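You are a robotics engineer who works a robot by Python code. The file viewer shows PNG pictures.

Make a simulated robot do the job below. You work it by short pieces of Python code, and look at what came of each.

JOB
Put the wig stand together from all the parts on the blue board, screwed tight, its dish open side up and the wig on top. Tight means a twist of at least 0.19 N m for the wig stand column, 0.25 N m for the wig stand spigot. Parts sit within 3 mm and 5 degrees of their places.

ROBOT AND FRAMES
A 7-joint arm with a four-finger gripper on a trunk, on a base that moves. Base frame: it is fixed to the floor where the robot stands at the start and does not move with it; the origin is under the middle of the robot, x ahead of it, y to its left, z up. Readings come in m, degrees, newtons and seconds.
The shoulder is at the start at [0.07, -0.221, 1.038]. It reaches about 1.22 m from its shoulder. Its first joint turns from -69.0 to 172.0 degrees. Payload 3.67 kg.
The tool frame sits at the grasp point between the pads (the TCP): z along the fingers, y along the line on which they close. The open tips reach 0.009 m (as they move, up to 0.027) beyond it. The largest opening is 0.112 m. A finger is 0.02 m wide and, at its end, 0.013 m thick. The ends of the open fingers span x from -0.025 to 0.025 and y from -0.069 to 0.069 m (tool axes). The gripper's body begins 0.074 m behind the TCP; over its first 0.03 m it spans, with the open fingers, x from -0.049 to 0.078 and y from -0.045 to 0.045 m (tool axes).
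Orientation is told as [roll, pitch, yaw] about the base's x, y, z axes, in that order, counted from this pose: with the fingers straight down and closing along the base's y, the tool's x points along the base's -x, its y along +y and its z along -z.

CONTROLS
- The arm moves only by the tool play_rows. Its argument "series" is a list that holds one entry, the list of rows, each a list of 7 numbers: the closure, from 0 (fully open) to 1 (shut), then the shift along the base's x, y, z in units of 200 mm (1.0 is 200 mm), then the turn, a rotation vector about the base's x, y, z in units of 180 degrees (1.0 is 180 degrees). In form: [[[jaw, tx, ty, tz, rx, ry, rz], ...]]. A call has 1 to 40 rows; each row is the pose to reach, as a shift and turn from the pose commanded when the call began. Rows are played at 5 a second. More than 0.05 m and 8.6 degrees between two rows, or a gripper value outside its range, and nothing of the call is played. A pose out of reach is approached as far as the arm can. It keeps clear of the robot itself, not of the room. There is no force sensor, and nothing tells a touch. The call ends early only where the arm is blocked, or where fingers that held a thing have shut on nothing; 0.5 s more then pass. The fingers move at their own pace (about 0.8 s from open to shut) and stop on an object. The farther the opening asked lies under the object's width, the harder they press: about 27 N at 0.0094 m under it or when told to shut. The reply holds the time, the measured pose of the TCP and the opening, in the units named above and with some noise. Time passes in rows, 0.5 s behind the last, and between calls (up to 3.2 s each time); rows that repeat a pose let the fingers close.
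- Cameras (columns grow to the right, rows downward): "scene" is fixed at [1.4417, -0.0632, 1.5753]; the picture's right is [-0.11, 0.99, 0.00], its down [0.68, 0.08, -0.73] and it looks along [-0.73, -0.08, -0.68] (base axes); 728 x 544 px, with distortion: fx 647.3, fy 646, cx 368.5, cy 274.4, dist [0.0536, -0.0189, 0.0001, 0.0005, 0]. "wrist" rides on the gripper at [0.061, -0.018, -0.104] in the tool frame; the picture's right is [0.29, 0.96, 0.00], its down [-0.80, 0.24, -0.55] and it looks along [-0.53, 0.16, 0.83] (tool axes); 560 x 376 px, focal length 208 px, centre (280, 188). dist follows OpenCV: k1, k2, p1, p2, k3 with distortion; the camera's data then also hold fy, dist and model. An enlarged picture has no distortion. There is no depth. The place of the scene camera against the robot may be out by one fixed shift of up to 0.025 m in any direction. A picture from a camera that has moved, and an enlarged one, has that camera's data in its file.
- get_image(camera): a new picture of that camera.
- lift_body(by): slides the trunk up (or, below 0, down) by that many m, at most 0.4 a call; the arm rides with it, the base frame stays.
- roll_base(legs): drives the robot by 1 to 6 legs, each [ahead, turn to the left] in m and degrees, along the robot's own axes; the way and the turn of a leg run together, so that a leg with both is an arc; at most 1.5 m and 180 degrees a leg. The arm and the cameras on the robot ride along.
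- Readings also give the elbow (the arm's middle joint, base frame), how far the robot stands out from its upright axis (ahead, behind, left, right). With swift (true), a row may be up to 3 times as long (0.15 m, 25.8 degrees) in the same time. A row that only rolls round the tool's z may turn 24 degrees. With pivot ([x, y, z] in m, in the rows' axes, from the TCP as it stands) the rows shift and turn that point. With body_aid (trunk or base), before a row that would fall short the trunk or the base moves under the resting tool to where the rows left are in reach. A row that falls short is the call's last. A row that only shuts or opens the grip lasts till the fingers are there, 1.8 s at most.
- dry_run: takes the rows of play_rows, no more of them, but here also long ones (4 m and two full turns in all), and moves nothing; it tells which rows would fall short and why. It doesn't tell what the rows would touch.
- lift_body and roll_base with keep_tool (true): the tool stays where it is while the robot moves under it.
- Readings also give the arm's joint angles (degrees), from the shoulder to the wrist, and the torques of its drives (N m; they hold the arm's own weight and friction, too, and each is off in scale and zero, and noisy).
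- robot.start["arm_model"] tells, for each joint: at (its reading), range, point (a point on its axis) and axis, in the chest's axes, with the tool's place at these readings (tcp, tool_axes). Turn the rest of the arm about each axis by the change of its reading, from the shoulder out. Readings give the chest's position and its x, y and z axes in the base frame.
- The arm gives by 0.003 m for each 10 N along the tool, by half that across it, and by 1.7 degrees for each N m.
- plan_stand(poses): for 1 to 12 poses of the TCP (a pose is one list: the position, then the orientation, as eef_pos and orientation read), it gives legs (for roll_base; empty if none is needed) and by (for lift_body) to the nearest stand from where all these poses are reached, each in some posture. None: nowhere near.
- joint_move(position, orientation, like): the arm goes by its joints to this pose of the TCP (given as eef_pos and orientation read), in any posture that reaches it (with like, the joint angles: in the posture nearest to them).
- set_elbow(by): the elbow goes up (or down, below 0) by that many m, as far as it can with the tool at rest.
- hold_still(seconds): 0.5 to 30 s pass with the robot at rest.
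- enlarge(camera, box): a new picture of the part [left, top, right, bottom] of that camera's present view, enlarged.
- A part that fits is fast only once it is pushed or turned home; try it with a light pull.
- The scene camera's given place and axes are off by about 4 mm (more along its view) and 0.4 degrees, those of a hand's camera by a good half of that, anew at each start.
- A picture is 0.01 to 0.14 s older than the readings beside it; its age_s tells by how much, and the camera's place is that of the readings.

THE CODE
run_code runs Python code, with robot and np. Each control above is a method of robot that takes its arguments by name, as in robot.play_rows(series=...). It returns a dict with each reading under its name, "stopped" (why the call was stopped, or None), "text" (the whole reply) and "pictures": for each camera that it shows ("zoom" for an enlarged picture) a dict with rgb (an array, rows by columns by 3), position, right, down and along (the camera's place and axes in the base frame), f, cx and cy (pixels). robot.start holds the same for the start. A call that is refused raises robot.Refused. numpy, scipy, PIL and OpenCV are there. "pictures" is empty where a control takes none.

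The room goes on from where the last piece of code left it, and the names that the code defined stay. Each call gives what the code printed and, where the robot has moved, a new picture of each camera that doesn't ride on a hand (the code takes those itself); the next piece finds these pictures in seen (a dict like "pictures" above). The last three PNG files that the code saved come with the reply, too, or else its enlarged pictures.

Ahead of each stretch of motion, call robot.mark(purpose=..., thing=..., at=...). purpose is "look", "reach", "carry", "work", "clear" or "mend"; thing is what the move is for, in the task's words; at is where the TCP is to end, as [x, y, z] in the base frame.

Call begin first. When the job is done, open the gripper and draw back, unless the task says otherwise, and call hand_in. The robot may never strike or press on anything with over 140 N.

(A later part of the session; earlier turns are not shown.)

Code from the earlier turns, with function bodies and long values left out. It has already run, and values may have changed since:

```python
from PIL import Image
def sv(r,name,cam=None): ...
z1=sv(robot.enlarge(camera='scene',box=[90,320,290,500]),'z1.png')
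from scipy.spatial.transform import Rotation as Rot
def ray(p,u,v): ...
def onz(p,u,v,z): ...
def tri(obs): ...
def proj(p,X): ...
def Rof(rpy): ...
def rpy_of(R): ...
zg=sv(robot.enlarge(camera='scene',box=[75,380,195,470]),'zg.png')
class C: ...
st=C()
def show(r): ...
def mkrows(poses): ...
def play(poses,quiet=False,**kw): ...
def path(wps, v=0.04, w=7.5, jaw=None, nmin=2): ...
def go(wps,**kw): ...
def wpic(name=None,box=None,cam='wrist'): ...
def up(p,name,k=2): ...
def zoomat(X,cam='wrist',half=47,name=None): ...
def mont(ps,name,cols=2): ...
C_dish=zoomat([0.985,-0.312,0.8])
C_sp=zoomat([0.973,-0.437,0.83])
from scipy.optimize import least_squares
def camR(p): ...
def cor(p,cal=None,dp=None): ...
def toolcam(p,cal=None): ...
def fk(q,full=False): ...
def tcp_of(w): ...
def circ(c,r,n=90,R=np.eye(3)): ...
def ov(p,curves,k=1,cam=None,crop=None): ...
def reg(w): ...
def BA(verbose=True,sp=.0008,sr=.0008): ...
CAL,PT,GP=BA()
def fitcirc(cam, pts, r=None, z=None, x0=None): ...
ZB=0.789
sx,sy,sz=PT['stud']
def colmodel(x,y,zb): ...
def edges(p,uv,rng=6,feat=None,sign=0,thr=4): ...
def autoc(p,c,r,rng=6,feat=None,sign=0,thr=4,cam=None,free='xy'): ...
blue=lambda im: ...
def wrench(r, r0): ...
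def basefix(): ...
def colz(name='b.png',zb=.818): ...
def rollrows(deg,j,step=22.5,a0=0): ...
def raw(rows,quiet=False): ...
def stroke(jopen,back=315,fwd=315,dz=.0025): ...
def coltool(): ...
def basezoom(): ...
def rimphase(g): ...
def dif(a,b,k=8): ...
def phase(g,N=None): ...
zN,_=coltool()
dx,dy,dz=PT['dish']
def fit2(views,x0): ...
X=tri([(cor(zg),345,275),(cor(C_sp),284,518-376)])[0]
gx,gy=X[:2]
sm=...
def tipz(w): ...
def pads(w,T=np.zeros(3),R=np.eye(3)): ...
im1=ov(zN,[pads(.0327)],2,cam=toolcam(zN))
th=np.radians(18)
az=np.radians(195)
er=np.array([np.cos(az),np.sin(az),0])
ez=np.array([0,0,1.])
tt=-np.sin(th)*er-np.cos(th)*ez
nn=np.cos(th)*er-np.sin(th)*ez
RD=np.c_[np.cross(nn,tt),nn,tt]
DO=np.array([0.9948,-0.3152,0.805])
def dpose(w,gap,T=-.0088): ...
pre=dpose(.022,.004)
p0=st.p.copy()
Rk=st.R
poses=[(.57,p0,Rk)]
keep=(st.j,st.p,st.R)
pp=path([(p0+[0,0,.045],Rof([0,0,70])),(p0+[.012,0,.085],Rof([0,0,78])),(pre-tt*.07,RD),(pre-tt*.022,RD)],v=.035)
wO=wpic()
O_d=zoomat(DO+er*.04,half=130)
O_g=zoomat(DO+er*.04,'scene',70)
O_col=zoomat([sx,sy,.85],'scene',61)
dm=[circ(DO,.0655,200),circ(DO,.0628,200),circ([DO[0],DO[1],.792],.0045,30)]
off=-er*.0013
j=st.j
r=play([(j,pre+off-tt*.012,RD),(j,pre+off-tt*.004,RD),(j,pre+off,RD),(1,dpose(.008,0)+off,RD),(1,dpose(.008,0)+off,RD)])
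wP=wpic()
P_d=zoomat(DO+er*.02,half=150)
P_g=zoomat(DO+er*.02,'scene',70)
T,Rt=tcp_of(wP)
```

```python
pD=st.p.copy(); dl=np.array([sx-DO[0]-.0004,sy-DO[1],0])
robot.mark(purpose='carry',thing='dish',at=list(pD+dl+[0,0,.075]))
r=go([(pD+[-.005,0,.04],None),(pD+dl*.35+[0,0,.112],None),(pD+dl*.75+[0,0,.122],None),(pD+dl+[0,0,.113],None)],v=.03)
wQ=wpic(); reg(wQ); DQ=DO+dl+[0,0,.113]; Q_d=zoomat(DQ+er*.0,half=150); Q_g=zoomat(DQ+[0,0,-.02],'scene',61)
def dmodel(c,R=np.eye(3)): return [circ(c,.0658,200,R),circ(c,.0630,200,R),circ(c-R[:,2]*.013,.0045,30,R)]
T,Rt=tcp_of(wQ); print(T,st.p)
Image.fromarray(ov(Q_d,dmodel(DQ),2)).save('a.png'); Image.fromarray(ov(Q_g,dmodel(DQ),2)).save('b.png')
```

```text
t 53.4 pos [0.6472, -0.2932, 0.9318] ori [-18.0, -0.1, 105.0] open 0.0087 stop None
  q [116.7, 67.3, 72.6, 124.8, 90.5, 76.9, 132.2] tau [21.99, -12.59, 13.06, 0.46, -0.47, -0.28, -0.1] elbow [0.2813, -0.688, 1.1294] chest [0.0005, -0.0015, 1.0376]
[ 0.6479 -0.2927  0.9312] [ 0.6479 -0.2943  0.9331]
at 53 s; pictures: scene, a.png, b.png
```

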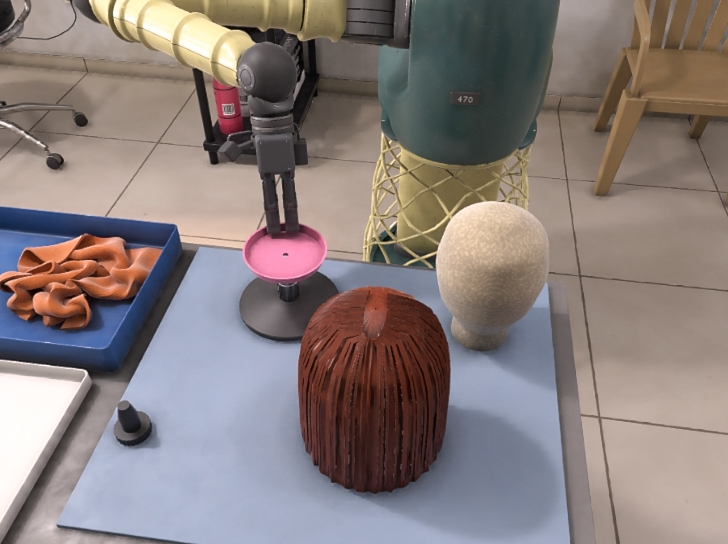

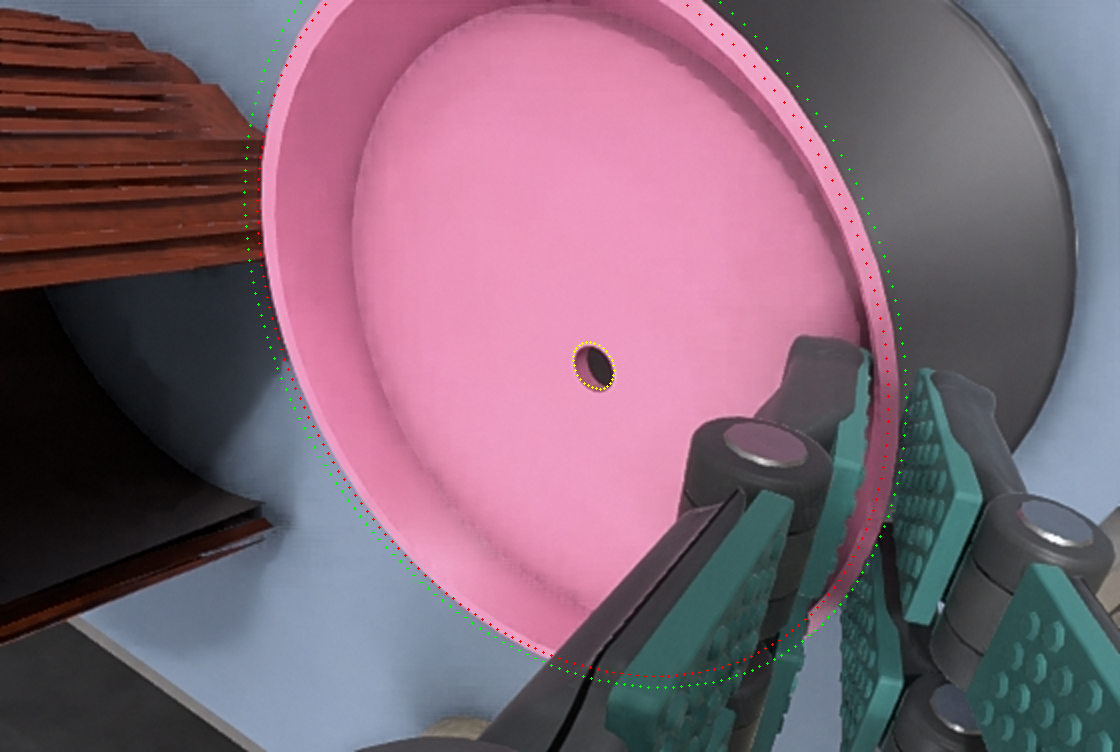

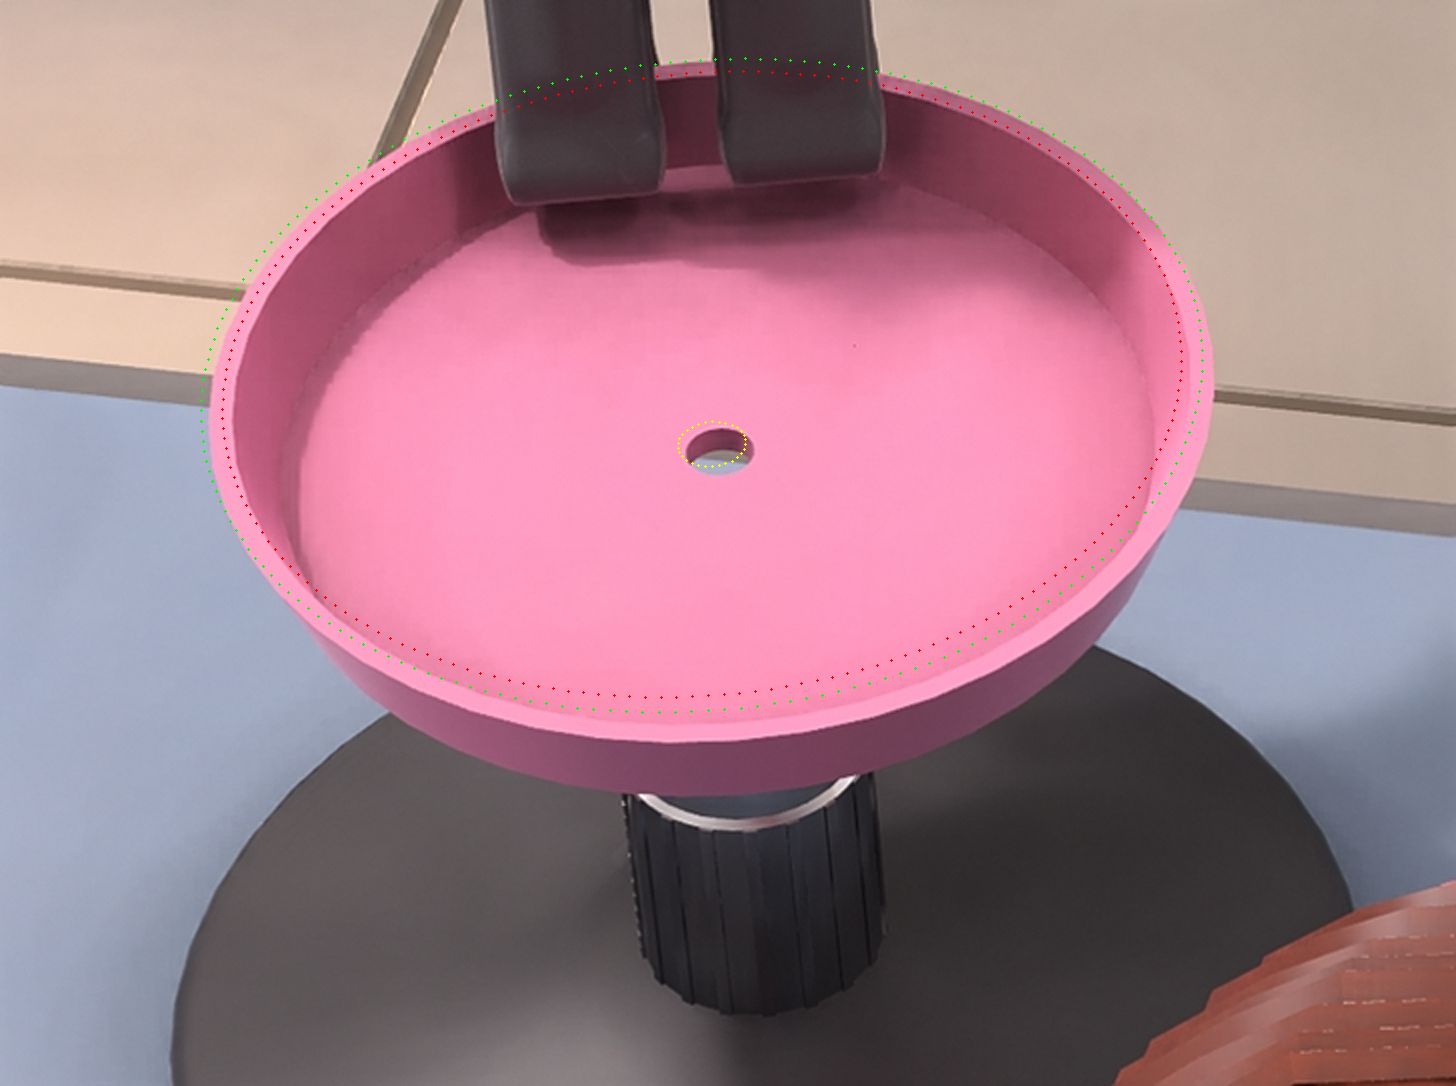

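```python
red=lambda im: im[...,0]-im[...,1]
def planeres(cam,E,c,R,r):
    o=cam['position']; D=np.array([ray(cam,u,v)[1] for u,v in E]); n=R[:,2]; P=o+D*(((c-o)@n)/(D@n))[:,None]
    return (np.linalg.norm(P-c,axis=1)-r)*1000
def fitdish(w,g,c0,holes,fixr=None):
    x=np.r_[c0,0,0,0,0,0,.0658]
    for it in range(3):
        R=Rot.from_rotvec([x[3],x[4],0]).as_matrix()
        Ew=edges(w,proj(cor(w,dp=np.r_[x[5:8],0,0,0]),circ(x[:3],x[8],150,R)),[6,3,2][it],red,-1,8)
        Eg=edges(g,proj(cor(g),circ(x[:3],x[8],150,R)),[18,5,3][it],lambda im:im[...,0]-.6*im[...,1],-1,5)
        Eb=edges(w,proj(cor(w),circ([sx,sy,.798],.085,200)),4,blue,1,3)
        def f(x):
            R=Rot.from_rotvec([x[3],x[4],0]).as_matrix(); dp=np.r_[x[5:8],0,0,0]; cw=cor(w,dp=dp)
            res=[planeres(cw,Ew,x[:3],R,x[8]),planeres(cor(g),Eg,x[:3],R,x[8]),planeres(cw,Eb,np.array([sx,sy,.798]),np.eye(3),.085)*.5,x[5:8]/.001*.3]
            for p,u,v in holes: res+=[(proj(cor(p,dp=dp),x[:3]-R[:,2]*.013)[0]-[u,v])*.3]*4
            return np.concatenate(res)
        s=least_squares(f,x,loss='cauchy',f_scale=.5,x_scale=1e-3); x=s.x
    R=Rot.from_rotvec([x[3],x[4],0]).as_matrix(); print('c',x[:3],'tilt',np.degrees(x[3:5]),'wshift',x[5:8],'r',x[8],'hole bottom - stud top',x[:3]-R[:,2]*.016-[sx,sy,.8814],np.median(np.abs(s.fun)))
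    return x,R
xQ,RQ=fitdish(wQ,Q_g,DQ+[0,.001,-.002],[(Q_g,720/2,451/2),(Q_d,594/2,369/2)])
Image.fromarray(ov(wQ,dmodel(xQ[:3],RQ)+[circ([sx,sy,.798],.085,200)],2,cam=cor(wQ,dp=np.r_[xQ[5:8],0,0,0]))).save('a.png'); Image.fromarray(ov(Q_g,dmodel(xQ[:3],RQ),2)).save('b.png')
Q_wig=zoomat([.9,-.1,.88],half=120,name='c.png')
```

```text
c [ 0.7105 -0.2763  0.9154] tilt [-1.201   1.5854] wshift [-0.0003 -0.0004 -0.0005] r 0.06616560363672096 hole bottom - stud top [-0.0007  0.0008  0.018 ] 0.06812232064237062
at 53 s; pictures: a.png, b.png, c.png
```

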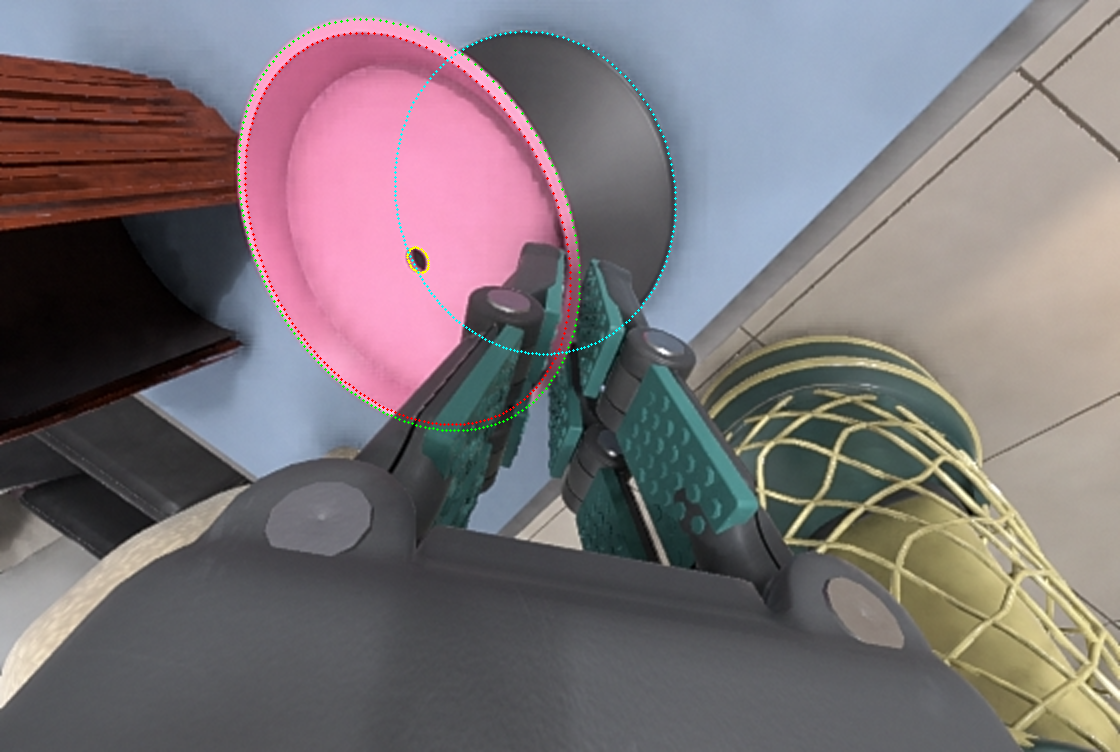

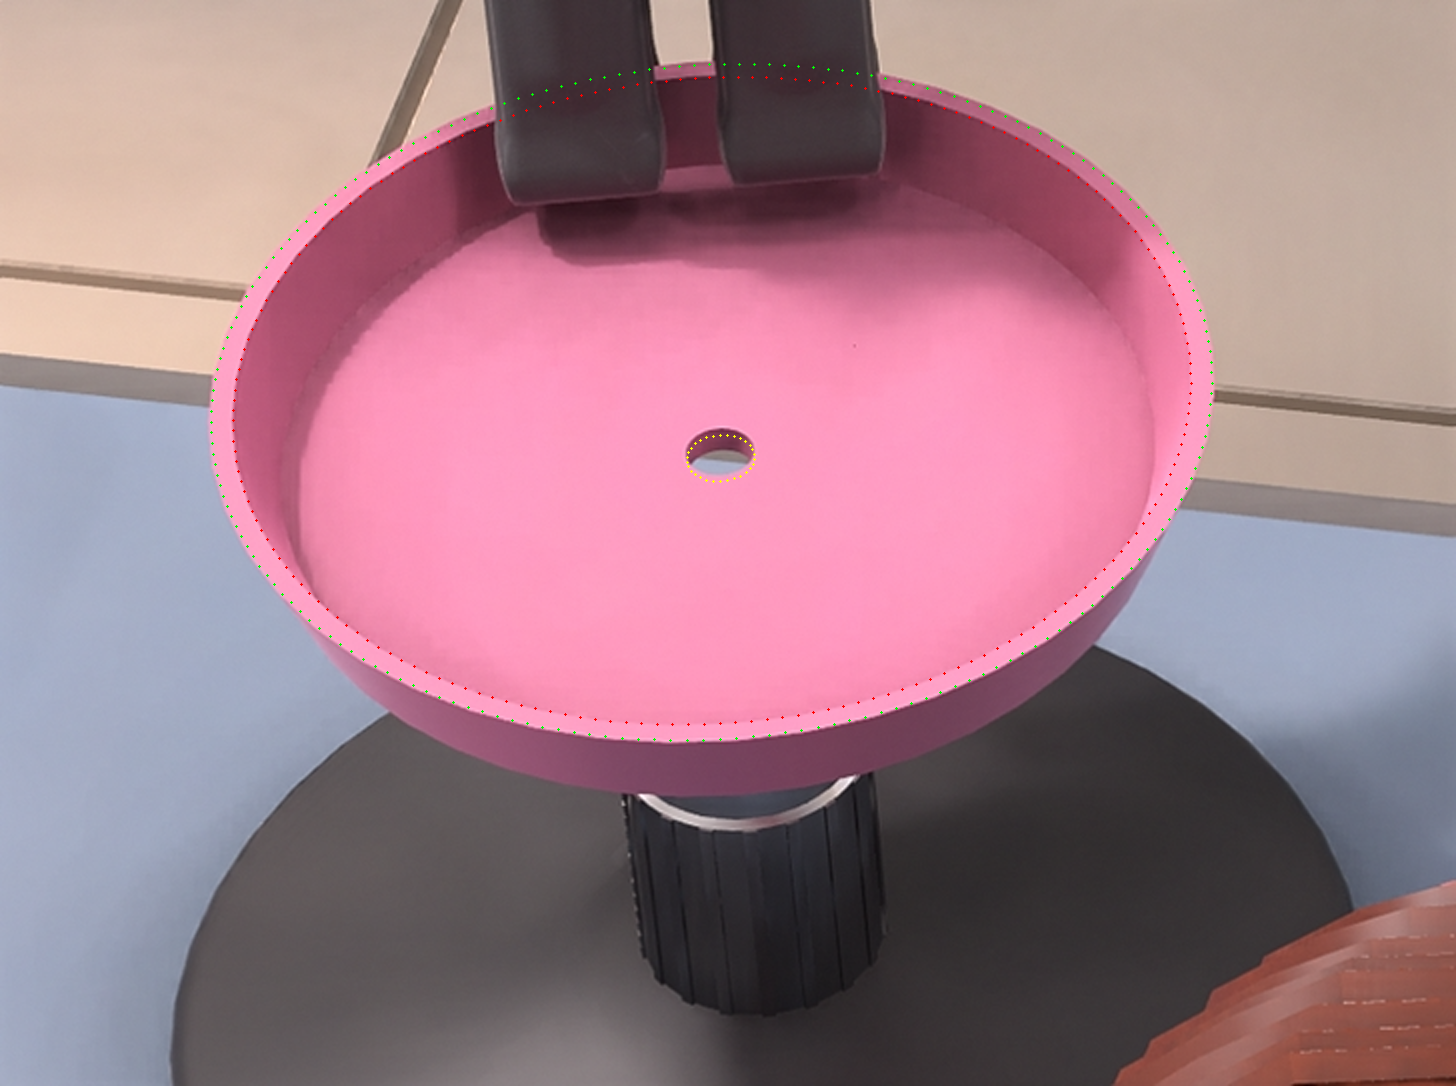

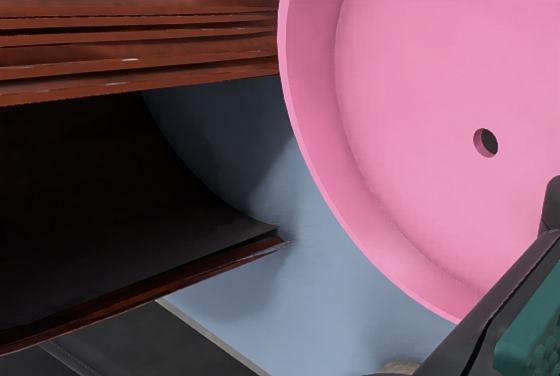

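```python
hb=xQ[:3]-RQ[:,2]*.015
tgt=np.array([sx,sy,.8812]); Rn=RQ.T@st.R; pn=tgt+RQ.T@(st.p-hb)
robot.mark(purpose='carry',thing='dish',at=list(pn+[0,0,-.0175]))
r=go([(pn,Rn)],v=.01)
wR=wpic(); reg(wR); R_d=zoomat([sx,sy,.884]); R_g=zoomat([sx,sy,.884],'scene',61)
m=[circ([sx,sy,.8814],.0028,20),circ([sx,sy,.8842],.0045,20)]
mont([ov(R_d,[],3,crop=([sx,sy,.884],250)),ov(R_g,m,6,crop=([sx,sy,.884],250))],'a.png')
xR,RR_=fitdish(wR,R_g,tgt+[0,0,.015],[])
```

```text
t 54.7 pos [0.6475, -0.2953, 0.9112] ori [-19.7, -0.9, 105.0] open 0.0087 stop None
  q [115.4, 68.7, 71.5, 125.8, 87.9, 73.6, 132.6] tau [20.66, -13.06, 13.41, 0.15, -0.4, -0.2, -0.14] elbow [0.2752, -0.6955, 1.1223] chest [0.0006, -0.0014, 1.0376]
c [ 0.7112 -0.2783  0.8968] tilt [0.1618 0.2566] wshift [-0.0002 -0.0016  0.0007] r 0.06612538837675108 hole bottom - stud top [ 0.0003 -0.0008 -0.0006] 0.06252341317594667
at 55 s; pictures: scene, a.png
```

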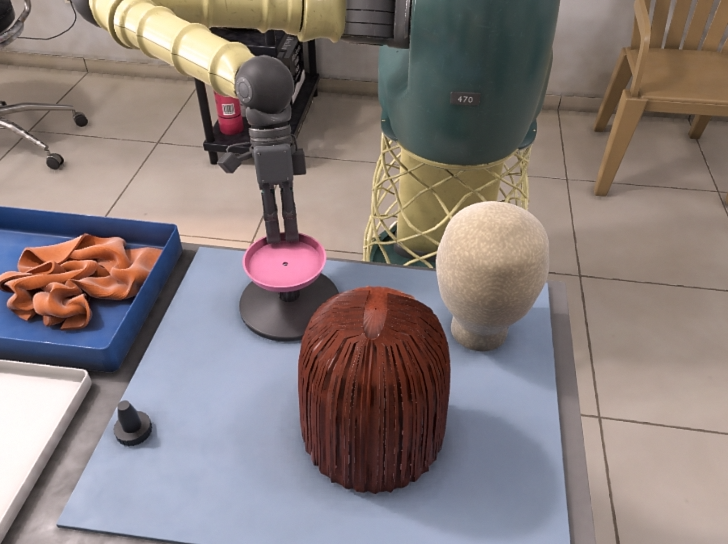

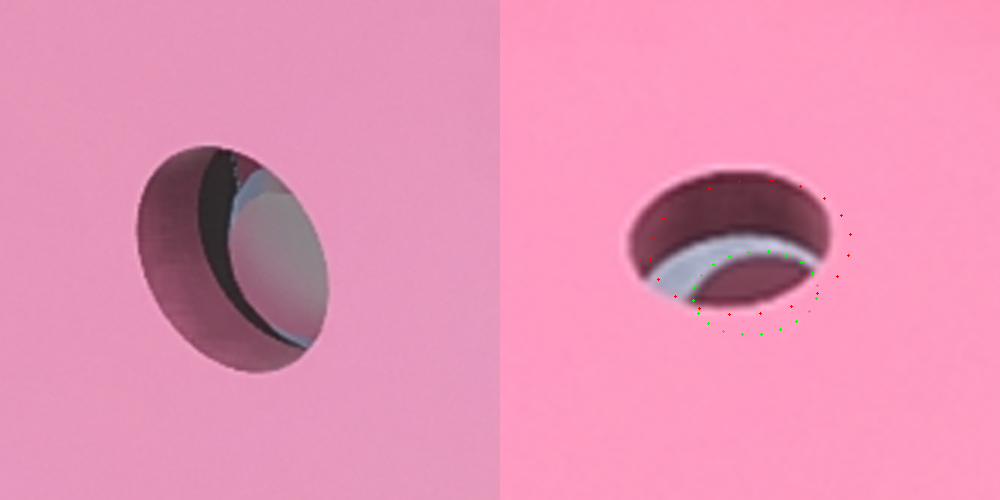

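```python
p0=st.p+[-.0003,.0009,0]
robot.mark(purpose='carry',thing='dish',at=list(p0+[0,0,-.0177]))
r=play([(1,p0+[0,0,-z],st.R) for z in (.0008,.0035,.009,.0145,.0177)])
wS=wpic(); reg(wS); S_g=zoomat([sx,sy,.87],'scene',61)
xS,RS=fitdish(wS,S_g,np.array([sx,sy,.879]),[])
Image.fromarray(ov(S_g,dmodel(np.array([sx,sy,.879])),2)).save('b.png')
```

```text
t 55.9 pos [0.6472, -0.2944, 0.8944] ori [-19.7, -0.9, 105.0] open 0.0087 stop None
  q [114.4, 68.6, 70.6, 126.2, 86.3, 72.4, 133.3] tau [21.84, -14.24, 13.66, 0.46, -0.28, -0.31, -0.23] elbow [0.2769, -0.6943, 1.12] chest [0.0006, -0.0014, 1.0376]
c [ 0.7106 -0.2769  0.8799] tilt [0.1182 0.2681] wshift [-0.0008  0.0007 -0.0002] r 0.06617851864294118 hole bottom - stud top [-0.0003  0.0007 -0.0175] 0.05676524683539963
at 56 s; pictures: scene, b.png
```

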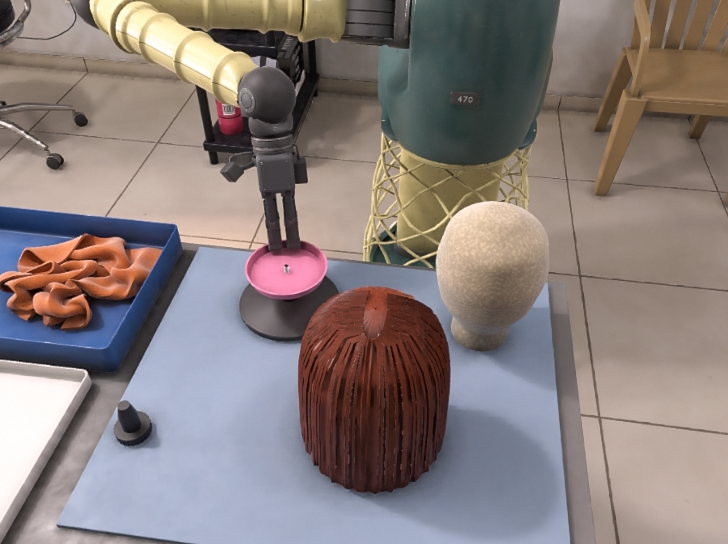

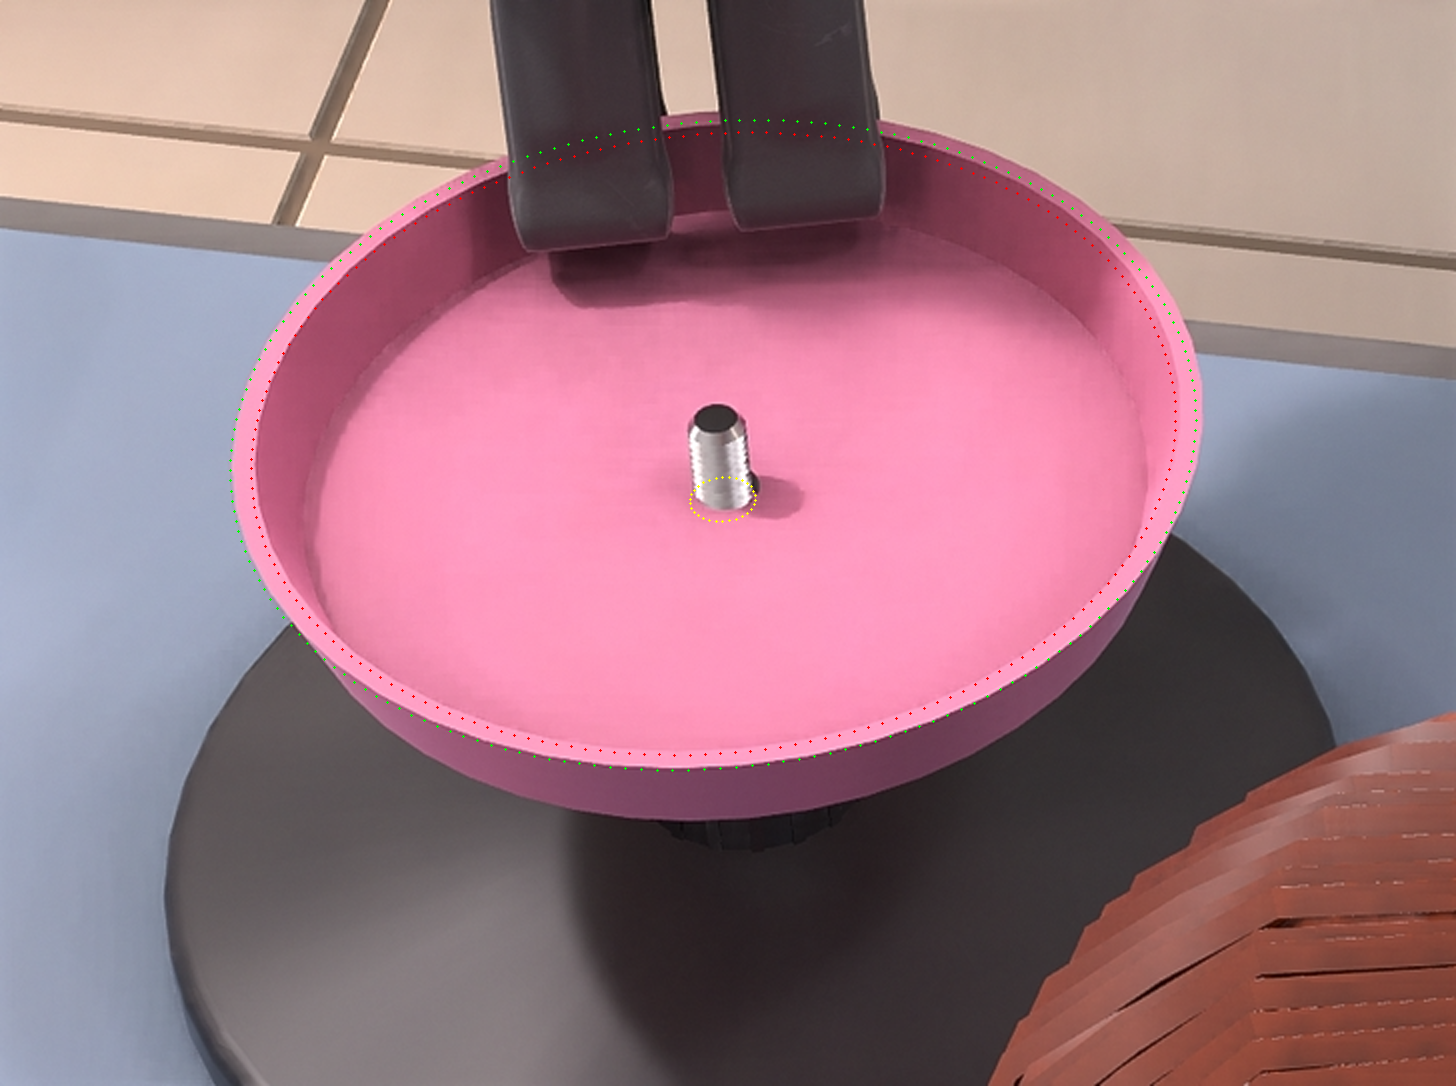

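```python
p0=st.p.copy(); Rk=st.R; tz=Rk[:,2]
robot.mark(purpose='clear',thing='dish',at=list(p0-tz*.04))
poses=[(.8,p0,Rk)]
pp=path([(p0-tz*.03,Rk),(p0+[.03,-.012,.06],Rof([-15,0,125])),([gx-.03,gy+.012,.915],Rof([0,0,226])),([gx+.001,gy,.865],Rof([0,0,240]))],v=.035,w=8)
for i,(j,p,R) in enumerate(pp): poses.append((.8 if i<4 else max(.375,poses[-1][0]-.06),p,R))
print(len(poses),robot.dry_run(series=[mkrows(poses)])['text'])
robot.mark(purpose='reach',thing='wig stand spigot',at=[gx,gy,.818])
r=play(poses)
wT=wpic(); reg(wT); T_s=zoomat([gx,gy,.82],half=70); T_g=zoomat([gx,gy,.84],'scene',70); T_d=zoomat([sx,sy,.87],'scene',61)
def spmodel(x,y,zb): return [circ([x,y,zb+.0125],.0243),circ([x,y,zb],.0243),circ([x,y,zb+.0125],.0125),circ([x,y,zb+.061],.008,40)]
print(tcp_of(wT)[0],st.p)
Image.fromarray(ov(T_s,spmodel(gx,gy,ZB),2)).save('a.png'); Image.fromarray(ov(T_d,dmodel(np.array([sx,sy,.879])),1)).save('b.png')
```

```text
20 every row is in reach
t 60.6 pos [0.982, -0.4433, 0.865] ori [-0.2, 0.1, -120.0] open 0.069 stop None
  q [99.3, 36.7, 74.8, 49.3, 102.1, 87.7, -48.5] tau [38.14, -3.4, 10.46, 0.12, -0.25, 0.03, -0.14] elbow [0.5027, -0.5045, 1.0995] chest [0.0003, -0.0012, 1.037]
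[ 0.9815 -0.4443  0.865 ] [ 0.9821 -0.4451  0.865 ]
at 61 s; pictures: scene, a.png, b.png
```

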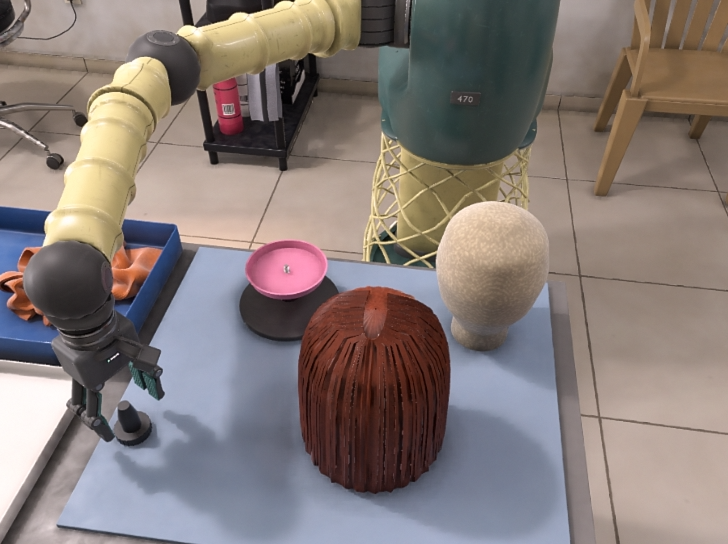

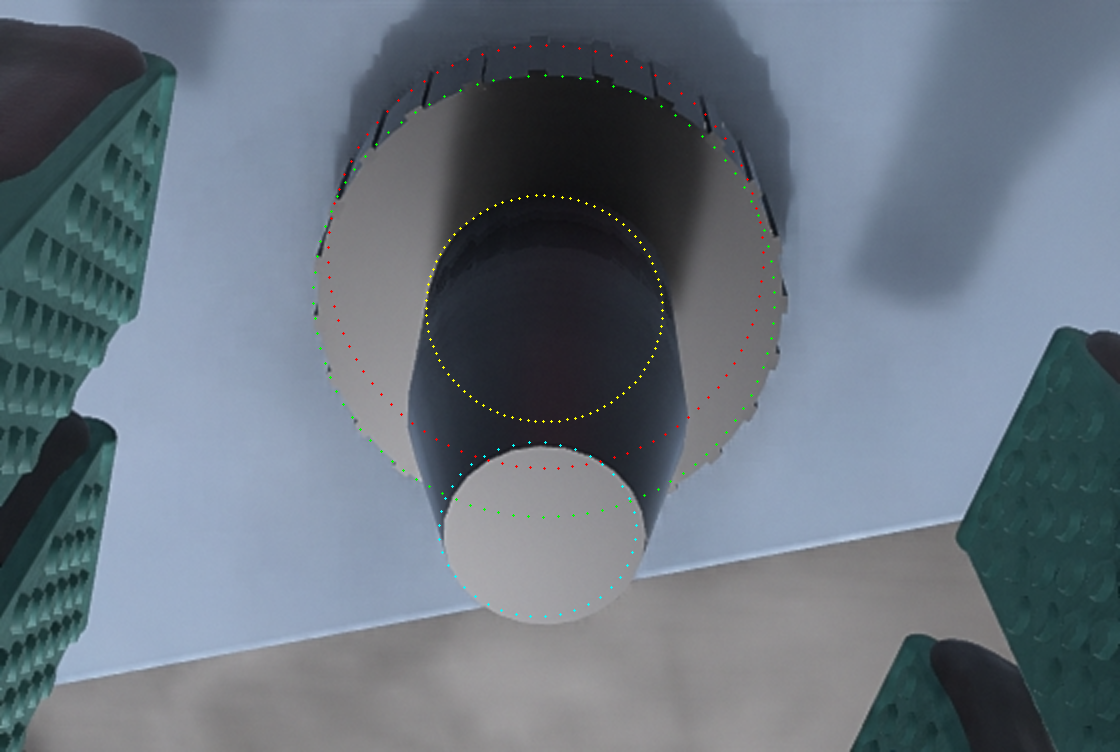

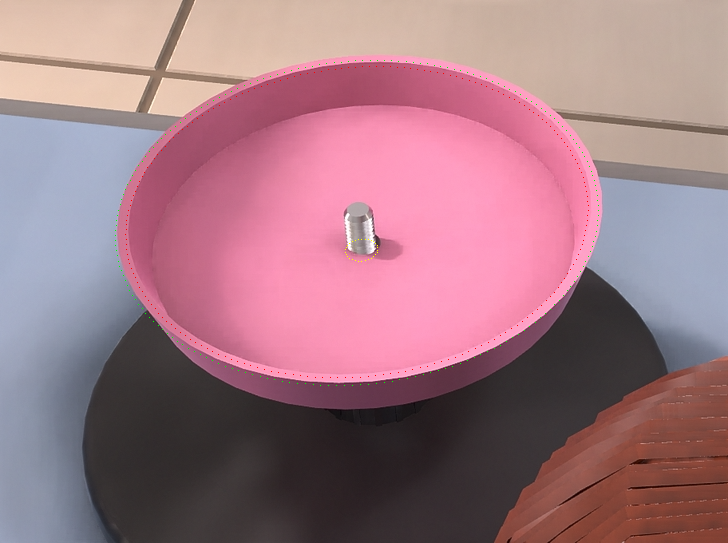

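```python
T,Rt=tcp_of(wT)
x1,n,m=autoc(T_s,[gx,gy,ZB+.061],.0081,6,None,-1,4,free='xyr'); print(x1,n,m)
x2,e=fitcirc(cor(T_s),np.array([(317,290),(783,290),(550,76),(380,140),(720,140),(360,425),(740,425)])/2,z=ZB+.0125,x0=[gx,gy,.024]); print(x2,e)
d=(x1[:2]+x2[:2])/2-T[:2]; print('offset',d)
pg=np.r_[st.p[:2]+d,.8175]
robot.mark(purpose='reach',thing='wig stand spigot',at=list(pg))
r=play(path([(pg,None)],v=.022)+[(1,pg,st.R)])
wU=wpic(); reg(wU); U_s=wpic(None,[190,100,370,260]); print(tcp_of(wU)[0])
if 0.042<r['opening']<0.05:
    robot.mark(purpose='carry',thing='wig stand spigot',at=[sx,sy,.90])
    r=go([(pg+[-.006,.003,.04],Rof([0,0,252])),([sx+.13,sy-.085,.932],Rof([0,0,325])),([sx+.015,sy-.008,.935],Rof([0,0,374])),([sx,sy,.9135],Rof([0,0,382]))],v=.03,w=8)
    wV=basefix(); V_s=wpic(None,[190,100,370,260]); V_g=zoomat([sx,sy,.89],'scene',61)
    mont([U_s,V_s],'a.png'); Image.fromarray(ov(V_g,spmodel(sx,sy,.885),2)).save('b.png'); up(wV,'c.png')
```

```text
[ 0.9815 -0.4458  0.85    0.0082] 195 0.03
[ 0.9817 -0.4453  0.8015  0.0246] 0.0003247040143910668
offset [ 0.0001 -0.0013]
t 62.8 pos [0.983, -0.446, 0.8181] ori [-0.1, -0.2, -120.2] open 0.0469 stop None
  q [96.6, 36.7, 74.1, 49.5, 101.6, 84.6, -48.4] tau [39.13, -2.86, 9.84, 0.27, -0.23, 0.11, -0.07] elbow [0.5066, -0.5027, 1.0788] chest [0.0004, -0.0013, 1.0369]
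[ 0.9817 -0.446   0.8159]
t 67.1 pos [0.7109, -0.277, 0.9145] ori [0.0, -0.2, 21.9] open 0.0469 stop None
  q [104.4, 55.7, 82.7, 107.8, 98.9, 91.8, -150.3] tau [27.65, -6.83, 13.7, -0.29, -0.24, 0.04, 0.04] elbow [0.3853, -0.6312, 1.1129] chest [-0.0006, -0.0004, 1.0378]
tcp-base [-0.0004 -0.0002  0.1154] 85 0.09 cam tcp [ 0.7114 -0.2767  0.9124] [-0.0452 -0.232  22.0571]
at 67 s; pictures: scene, a.png, b.png, c.png
```

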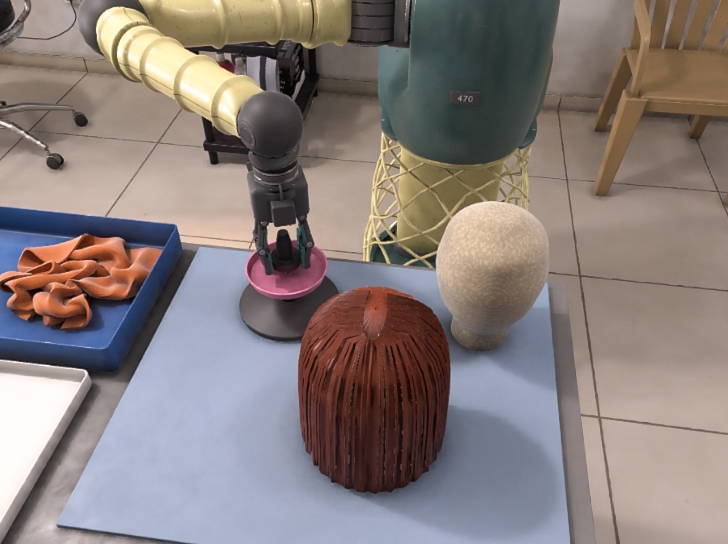

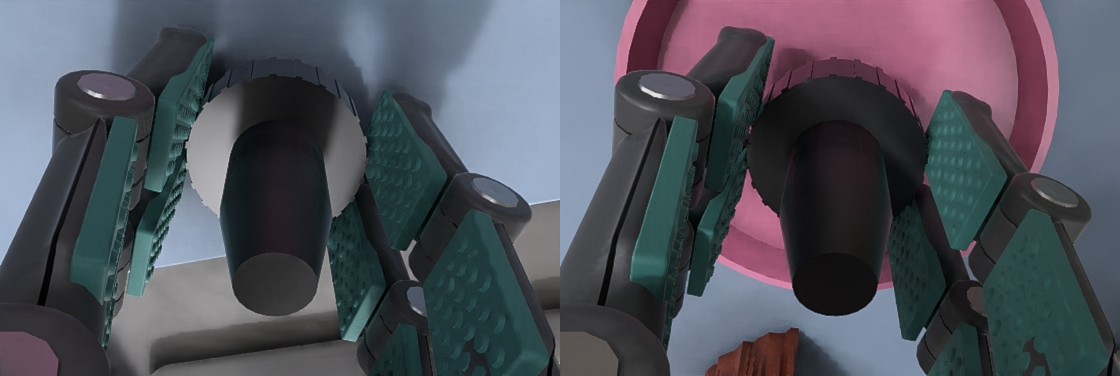

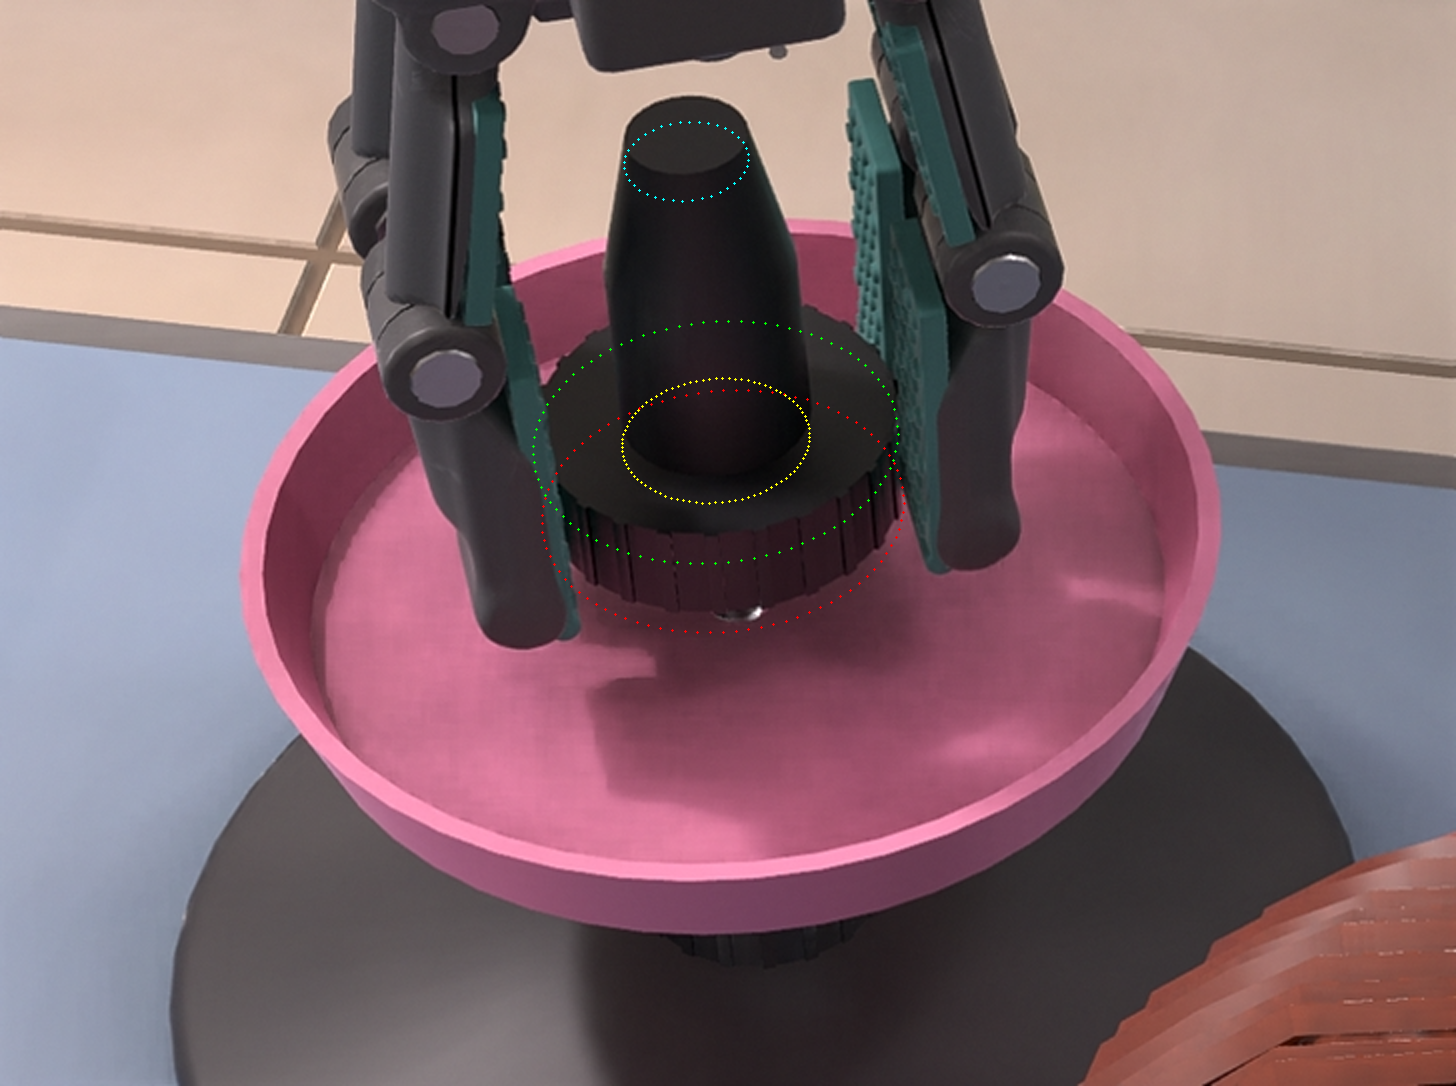

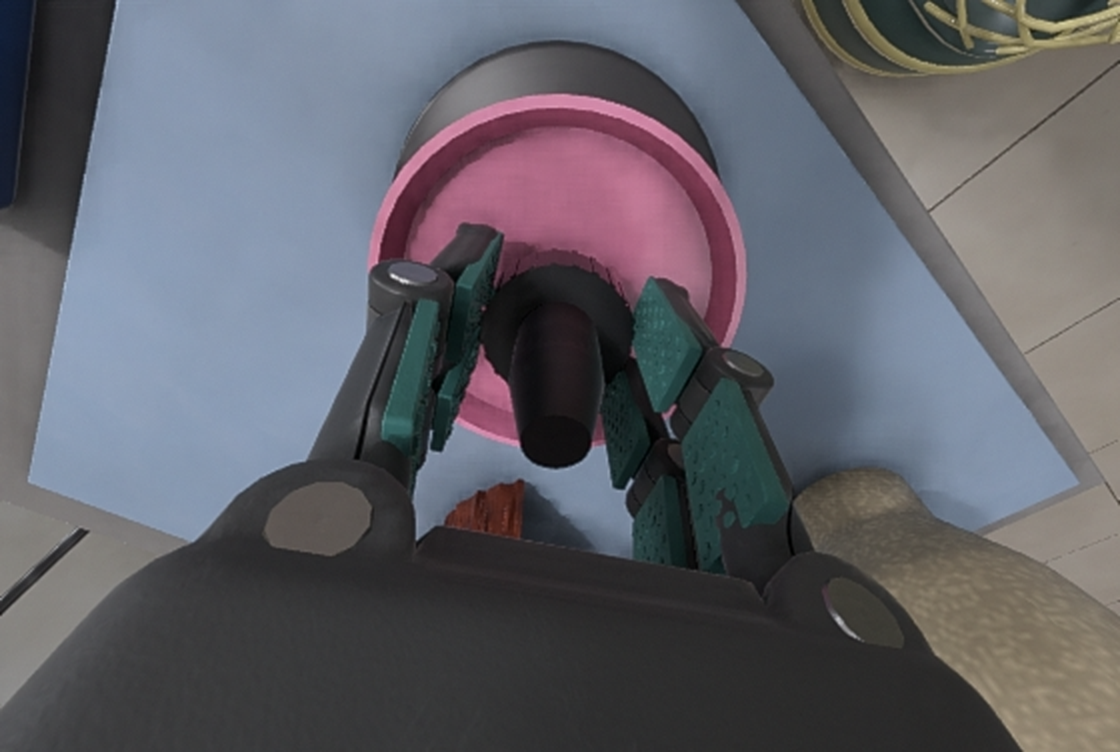

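```python
DC=np.array([0.7106,-0.2769,0.8799])
def dishfix(w=None):
    if w is None: w=wpic(); reg(w)
    x,n,m=autoc(w,DC,.06615,6,red,-1,8,free='xyz'); dp=np.r_[DC-x[:3],0,0,0]; T,Rt=tcp_of(w)
    print('tcp',T+dp[:3],'rel',T+dp[:3]-[sx,sy,0],n,m,rpy_of(Rt)); return w,dp
_,dpV=dishfix(wV)
X,e=tri([(cor(V_g),687/2,135/2),(cor(V_s,dp=dpV),276,284.5)]); print(X,e,X-[sx,sy,0])
print(tri([(cor(zg),293,153),(cor(T_s),545/2,535/2)]))
print(fitcirc(cor(V_g),np.array([(700,533),(770,527),(620,522),(850,490),(568,358),(835,322),(570,494)])/2,r=.0245,z=X[2]-.0485,x0=[sx,sy]))
print(fitcirc(cor(V_g),np.array([(680,612),(760,606),(600,587),(845,573)])/2,r=.0245,z=X[2]-.062,x0=[sx,sy]))
tc=toolcam(U_s); print(autoc(U_s,[0,0,.014],.0245,6,None,0,4,cam=tc,free='xyz'), onz(tc,276,284.5,-.0345))
```

```text
tcp [ 0.7105 -0.2778  0.9128] rel [-0.0003 -0.0002  0.9128] 143 0.03 [-0.0452 -0.232  22.0571]
[ 0.7087 -0.2778  0.9485] [0.0001512286320631016, 0.0001512286320631285] [-0.0021 -0.0003  0.9485]
(array([ 0.9818, -0.4448,  0.8511]), [0.00017144716126946125, 0.00017144716126951115])
(array([ 0.7081, -0.2777,  0.9   ,  0.0245]), np.float64(0.001030023880803782))
(array([ 0.7083, -0.2781,  0.8865,  0.0245]), np.float64(0.00021443567339975156))
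(array([0.0002, 0.0007, 0.0144, 0.0245]), 127, 0.04) [ 0.0005  0.0008 -0.0345]
at 67 s; pictures: none, as the robot has not moved
```

```python
def pins(g,s,w=.1121):
    L2=(g[1]-g[4])**2+(g[2]-g[5])**2; y=g[1]-(.1121-w)/2; z=g[5]+np.sqrt(L2-(y-g[4])**2)
    return [np.array([s*g[0],-y,z]),np.array([s*g[0],y,z]),np.array([s*g[3],-g[4],g[5]]),np.array([s*g[3],g[4],g[5]])]
xV,RV=fitdish(wV,V_g,DC,[])
dp2=np.r_[xV[5:8],0,0,0]; T,Rt=tcp_of(wV); print(dpV,T+dp2[:3])
print(tri([(cor(V_g),687/2,135/2),(cor(V_s,dp=dp2),276,284.5)]))
for P,uv in zip(pins(GP,-1,.0469),[(447,379),(1006,283),(466,29)]): print(proj(cor(V_g),T+dp2[:3]+Rt@P)*2-uv)
print('px per mm x,z',(proj(cor(V_g),T+[.001,0,0])-proj(cor(V_g),T))*2,(proj(cor(V_g),T+[0,0,.001])-proj(cor(V_g),T))*2)
g=(255*(V_s['rgb']/255.)**.5).astype(np.uint8); q=dict(V_s); q['rgb']=g
Image.fromarray(ov(q,spmodel(.7087,-.2778,.8875),2,cam=cor(V_s,dp=dpV))).save('a.png')
```

```text
c [ 0.7103 -0.2767  0.88  ] tilt [-0.0958  0.0893] wshift [-0.0012 -0.0009  0.0003] r 0.0661072965471145 hole bottom - stud top [-0.0005  0.0008 -0.0174] 0.058329038060984245
[-0.0009 -0.001   0.0003  0.      0.      0.    ] [ 0.7102 -0.2776  0.9127]
(array([ 0.7084, -0.2778,  0.9483]), [4.6468771519271324e-05, 4.6468771519347564e-05])
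[[-4.9305  2.3905]]
[[1.0438 3.4504]]
[[-0.4345  2.55  ]]
px per mm x,z [[-1.5921  4.9343]] [[-0.6008 -5.6863]]
at 67 s; pictures: a.png
```

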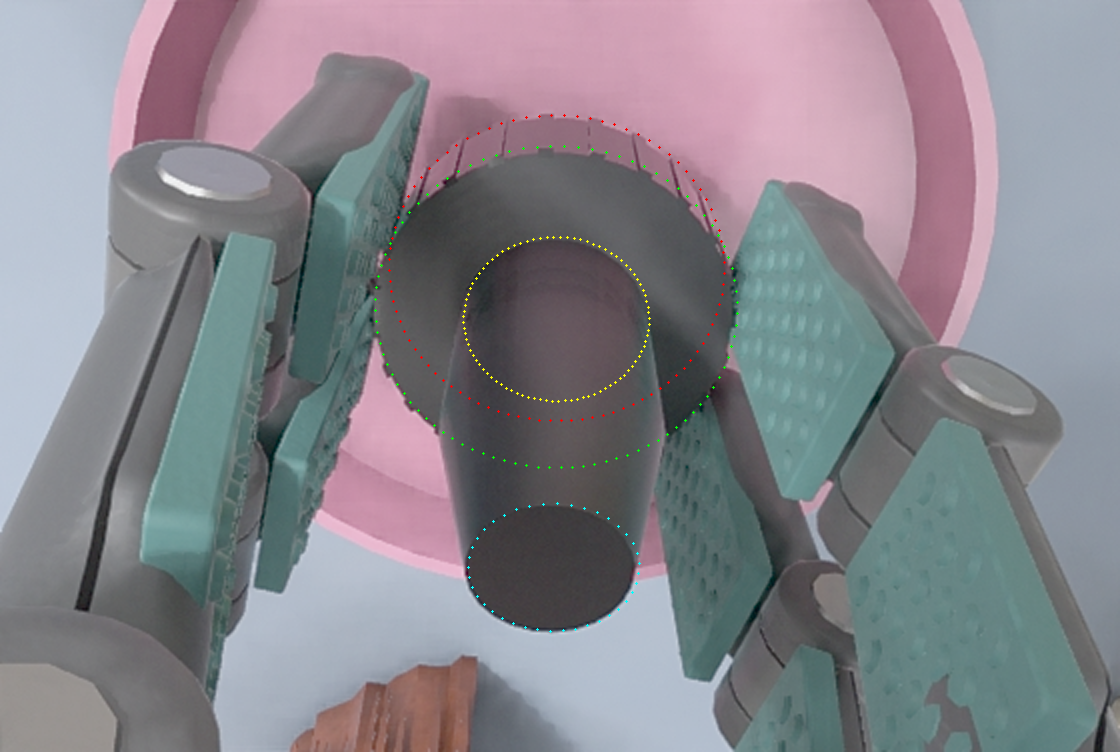

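```python
rV=st.last; p0=st.p+[.0019,.0004,0]
robot.mark(purpose='carry',thing='wig stand spigot',at=list(p0+[0,0,-.0105]))
r=play([(1,p0+[0,0,-z],st.R) for z in (.0025,.0055,.008,.0105)])
def spig(zb,name='b.png'):
    w,dp=dishfix(); s=wpic(None,[190,100,370,260]); g=zoomat([sx,sy,.89],'scene',61)
    q=dict(g); q['rgb']=(255*(g['rgb']/255.)**.7).astype(np.uint8)
    Image.fromarray(ov(q,spmodel(sx,sy,zb),2)[0:850,200:1250]).save(name); return w,dp,s,g
def spmodel(x,y,zb): return [circ([x,y,zb+.014],.0243),circ([x,y,zb],.0243),circ([x,y,zb+.014],.0125),circ([x,y,zb+.062],.008,40)]
wW,dpW,W_s,W_g=spig(.876); mont([V_s,W_s],'a.png'); print(st.p,wrench(r,rV))
```

```text
t 68.2 pos [0.7118, -0.2764, 0.9022] ori [0.0, -0.1, 21.9] open 0.0469 stop None
  q [103.8, 55.6, 82.2, 107.8, 98.4, 91.0, -150.2] tau [27.74, -6.11, 13.94, 0.18, -0.09, 0.09, -0.14] elbow [0.3851, -0.6311, 1.1101] chest [-0.0004, -0.0006, 1.0377]
tcp [ 0.7123 -0.2768  0.902 ] rel [0.0015 0.0007 0.902 ] 160 0.01 [-0.0854 -0.1607 22.0344]
[ 0.7127 -0.2771  0.903 ] [ 1.9893  1.2015 -0.2703 -0.3192  0.2943 -0.1809]
at 68 s; pictures: scene, b.png, a.png
```

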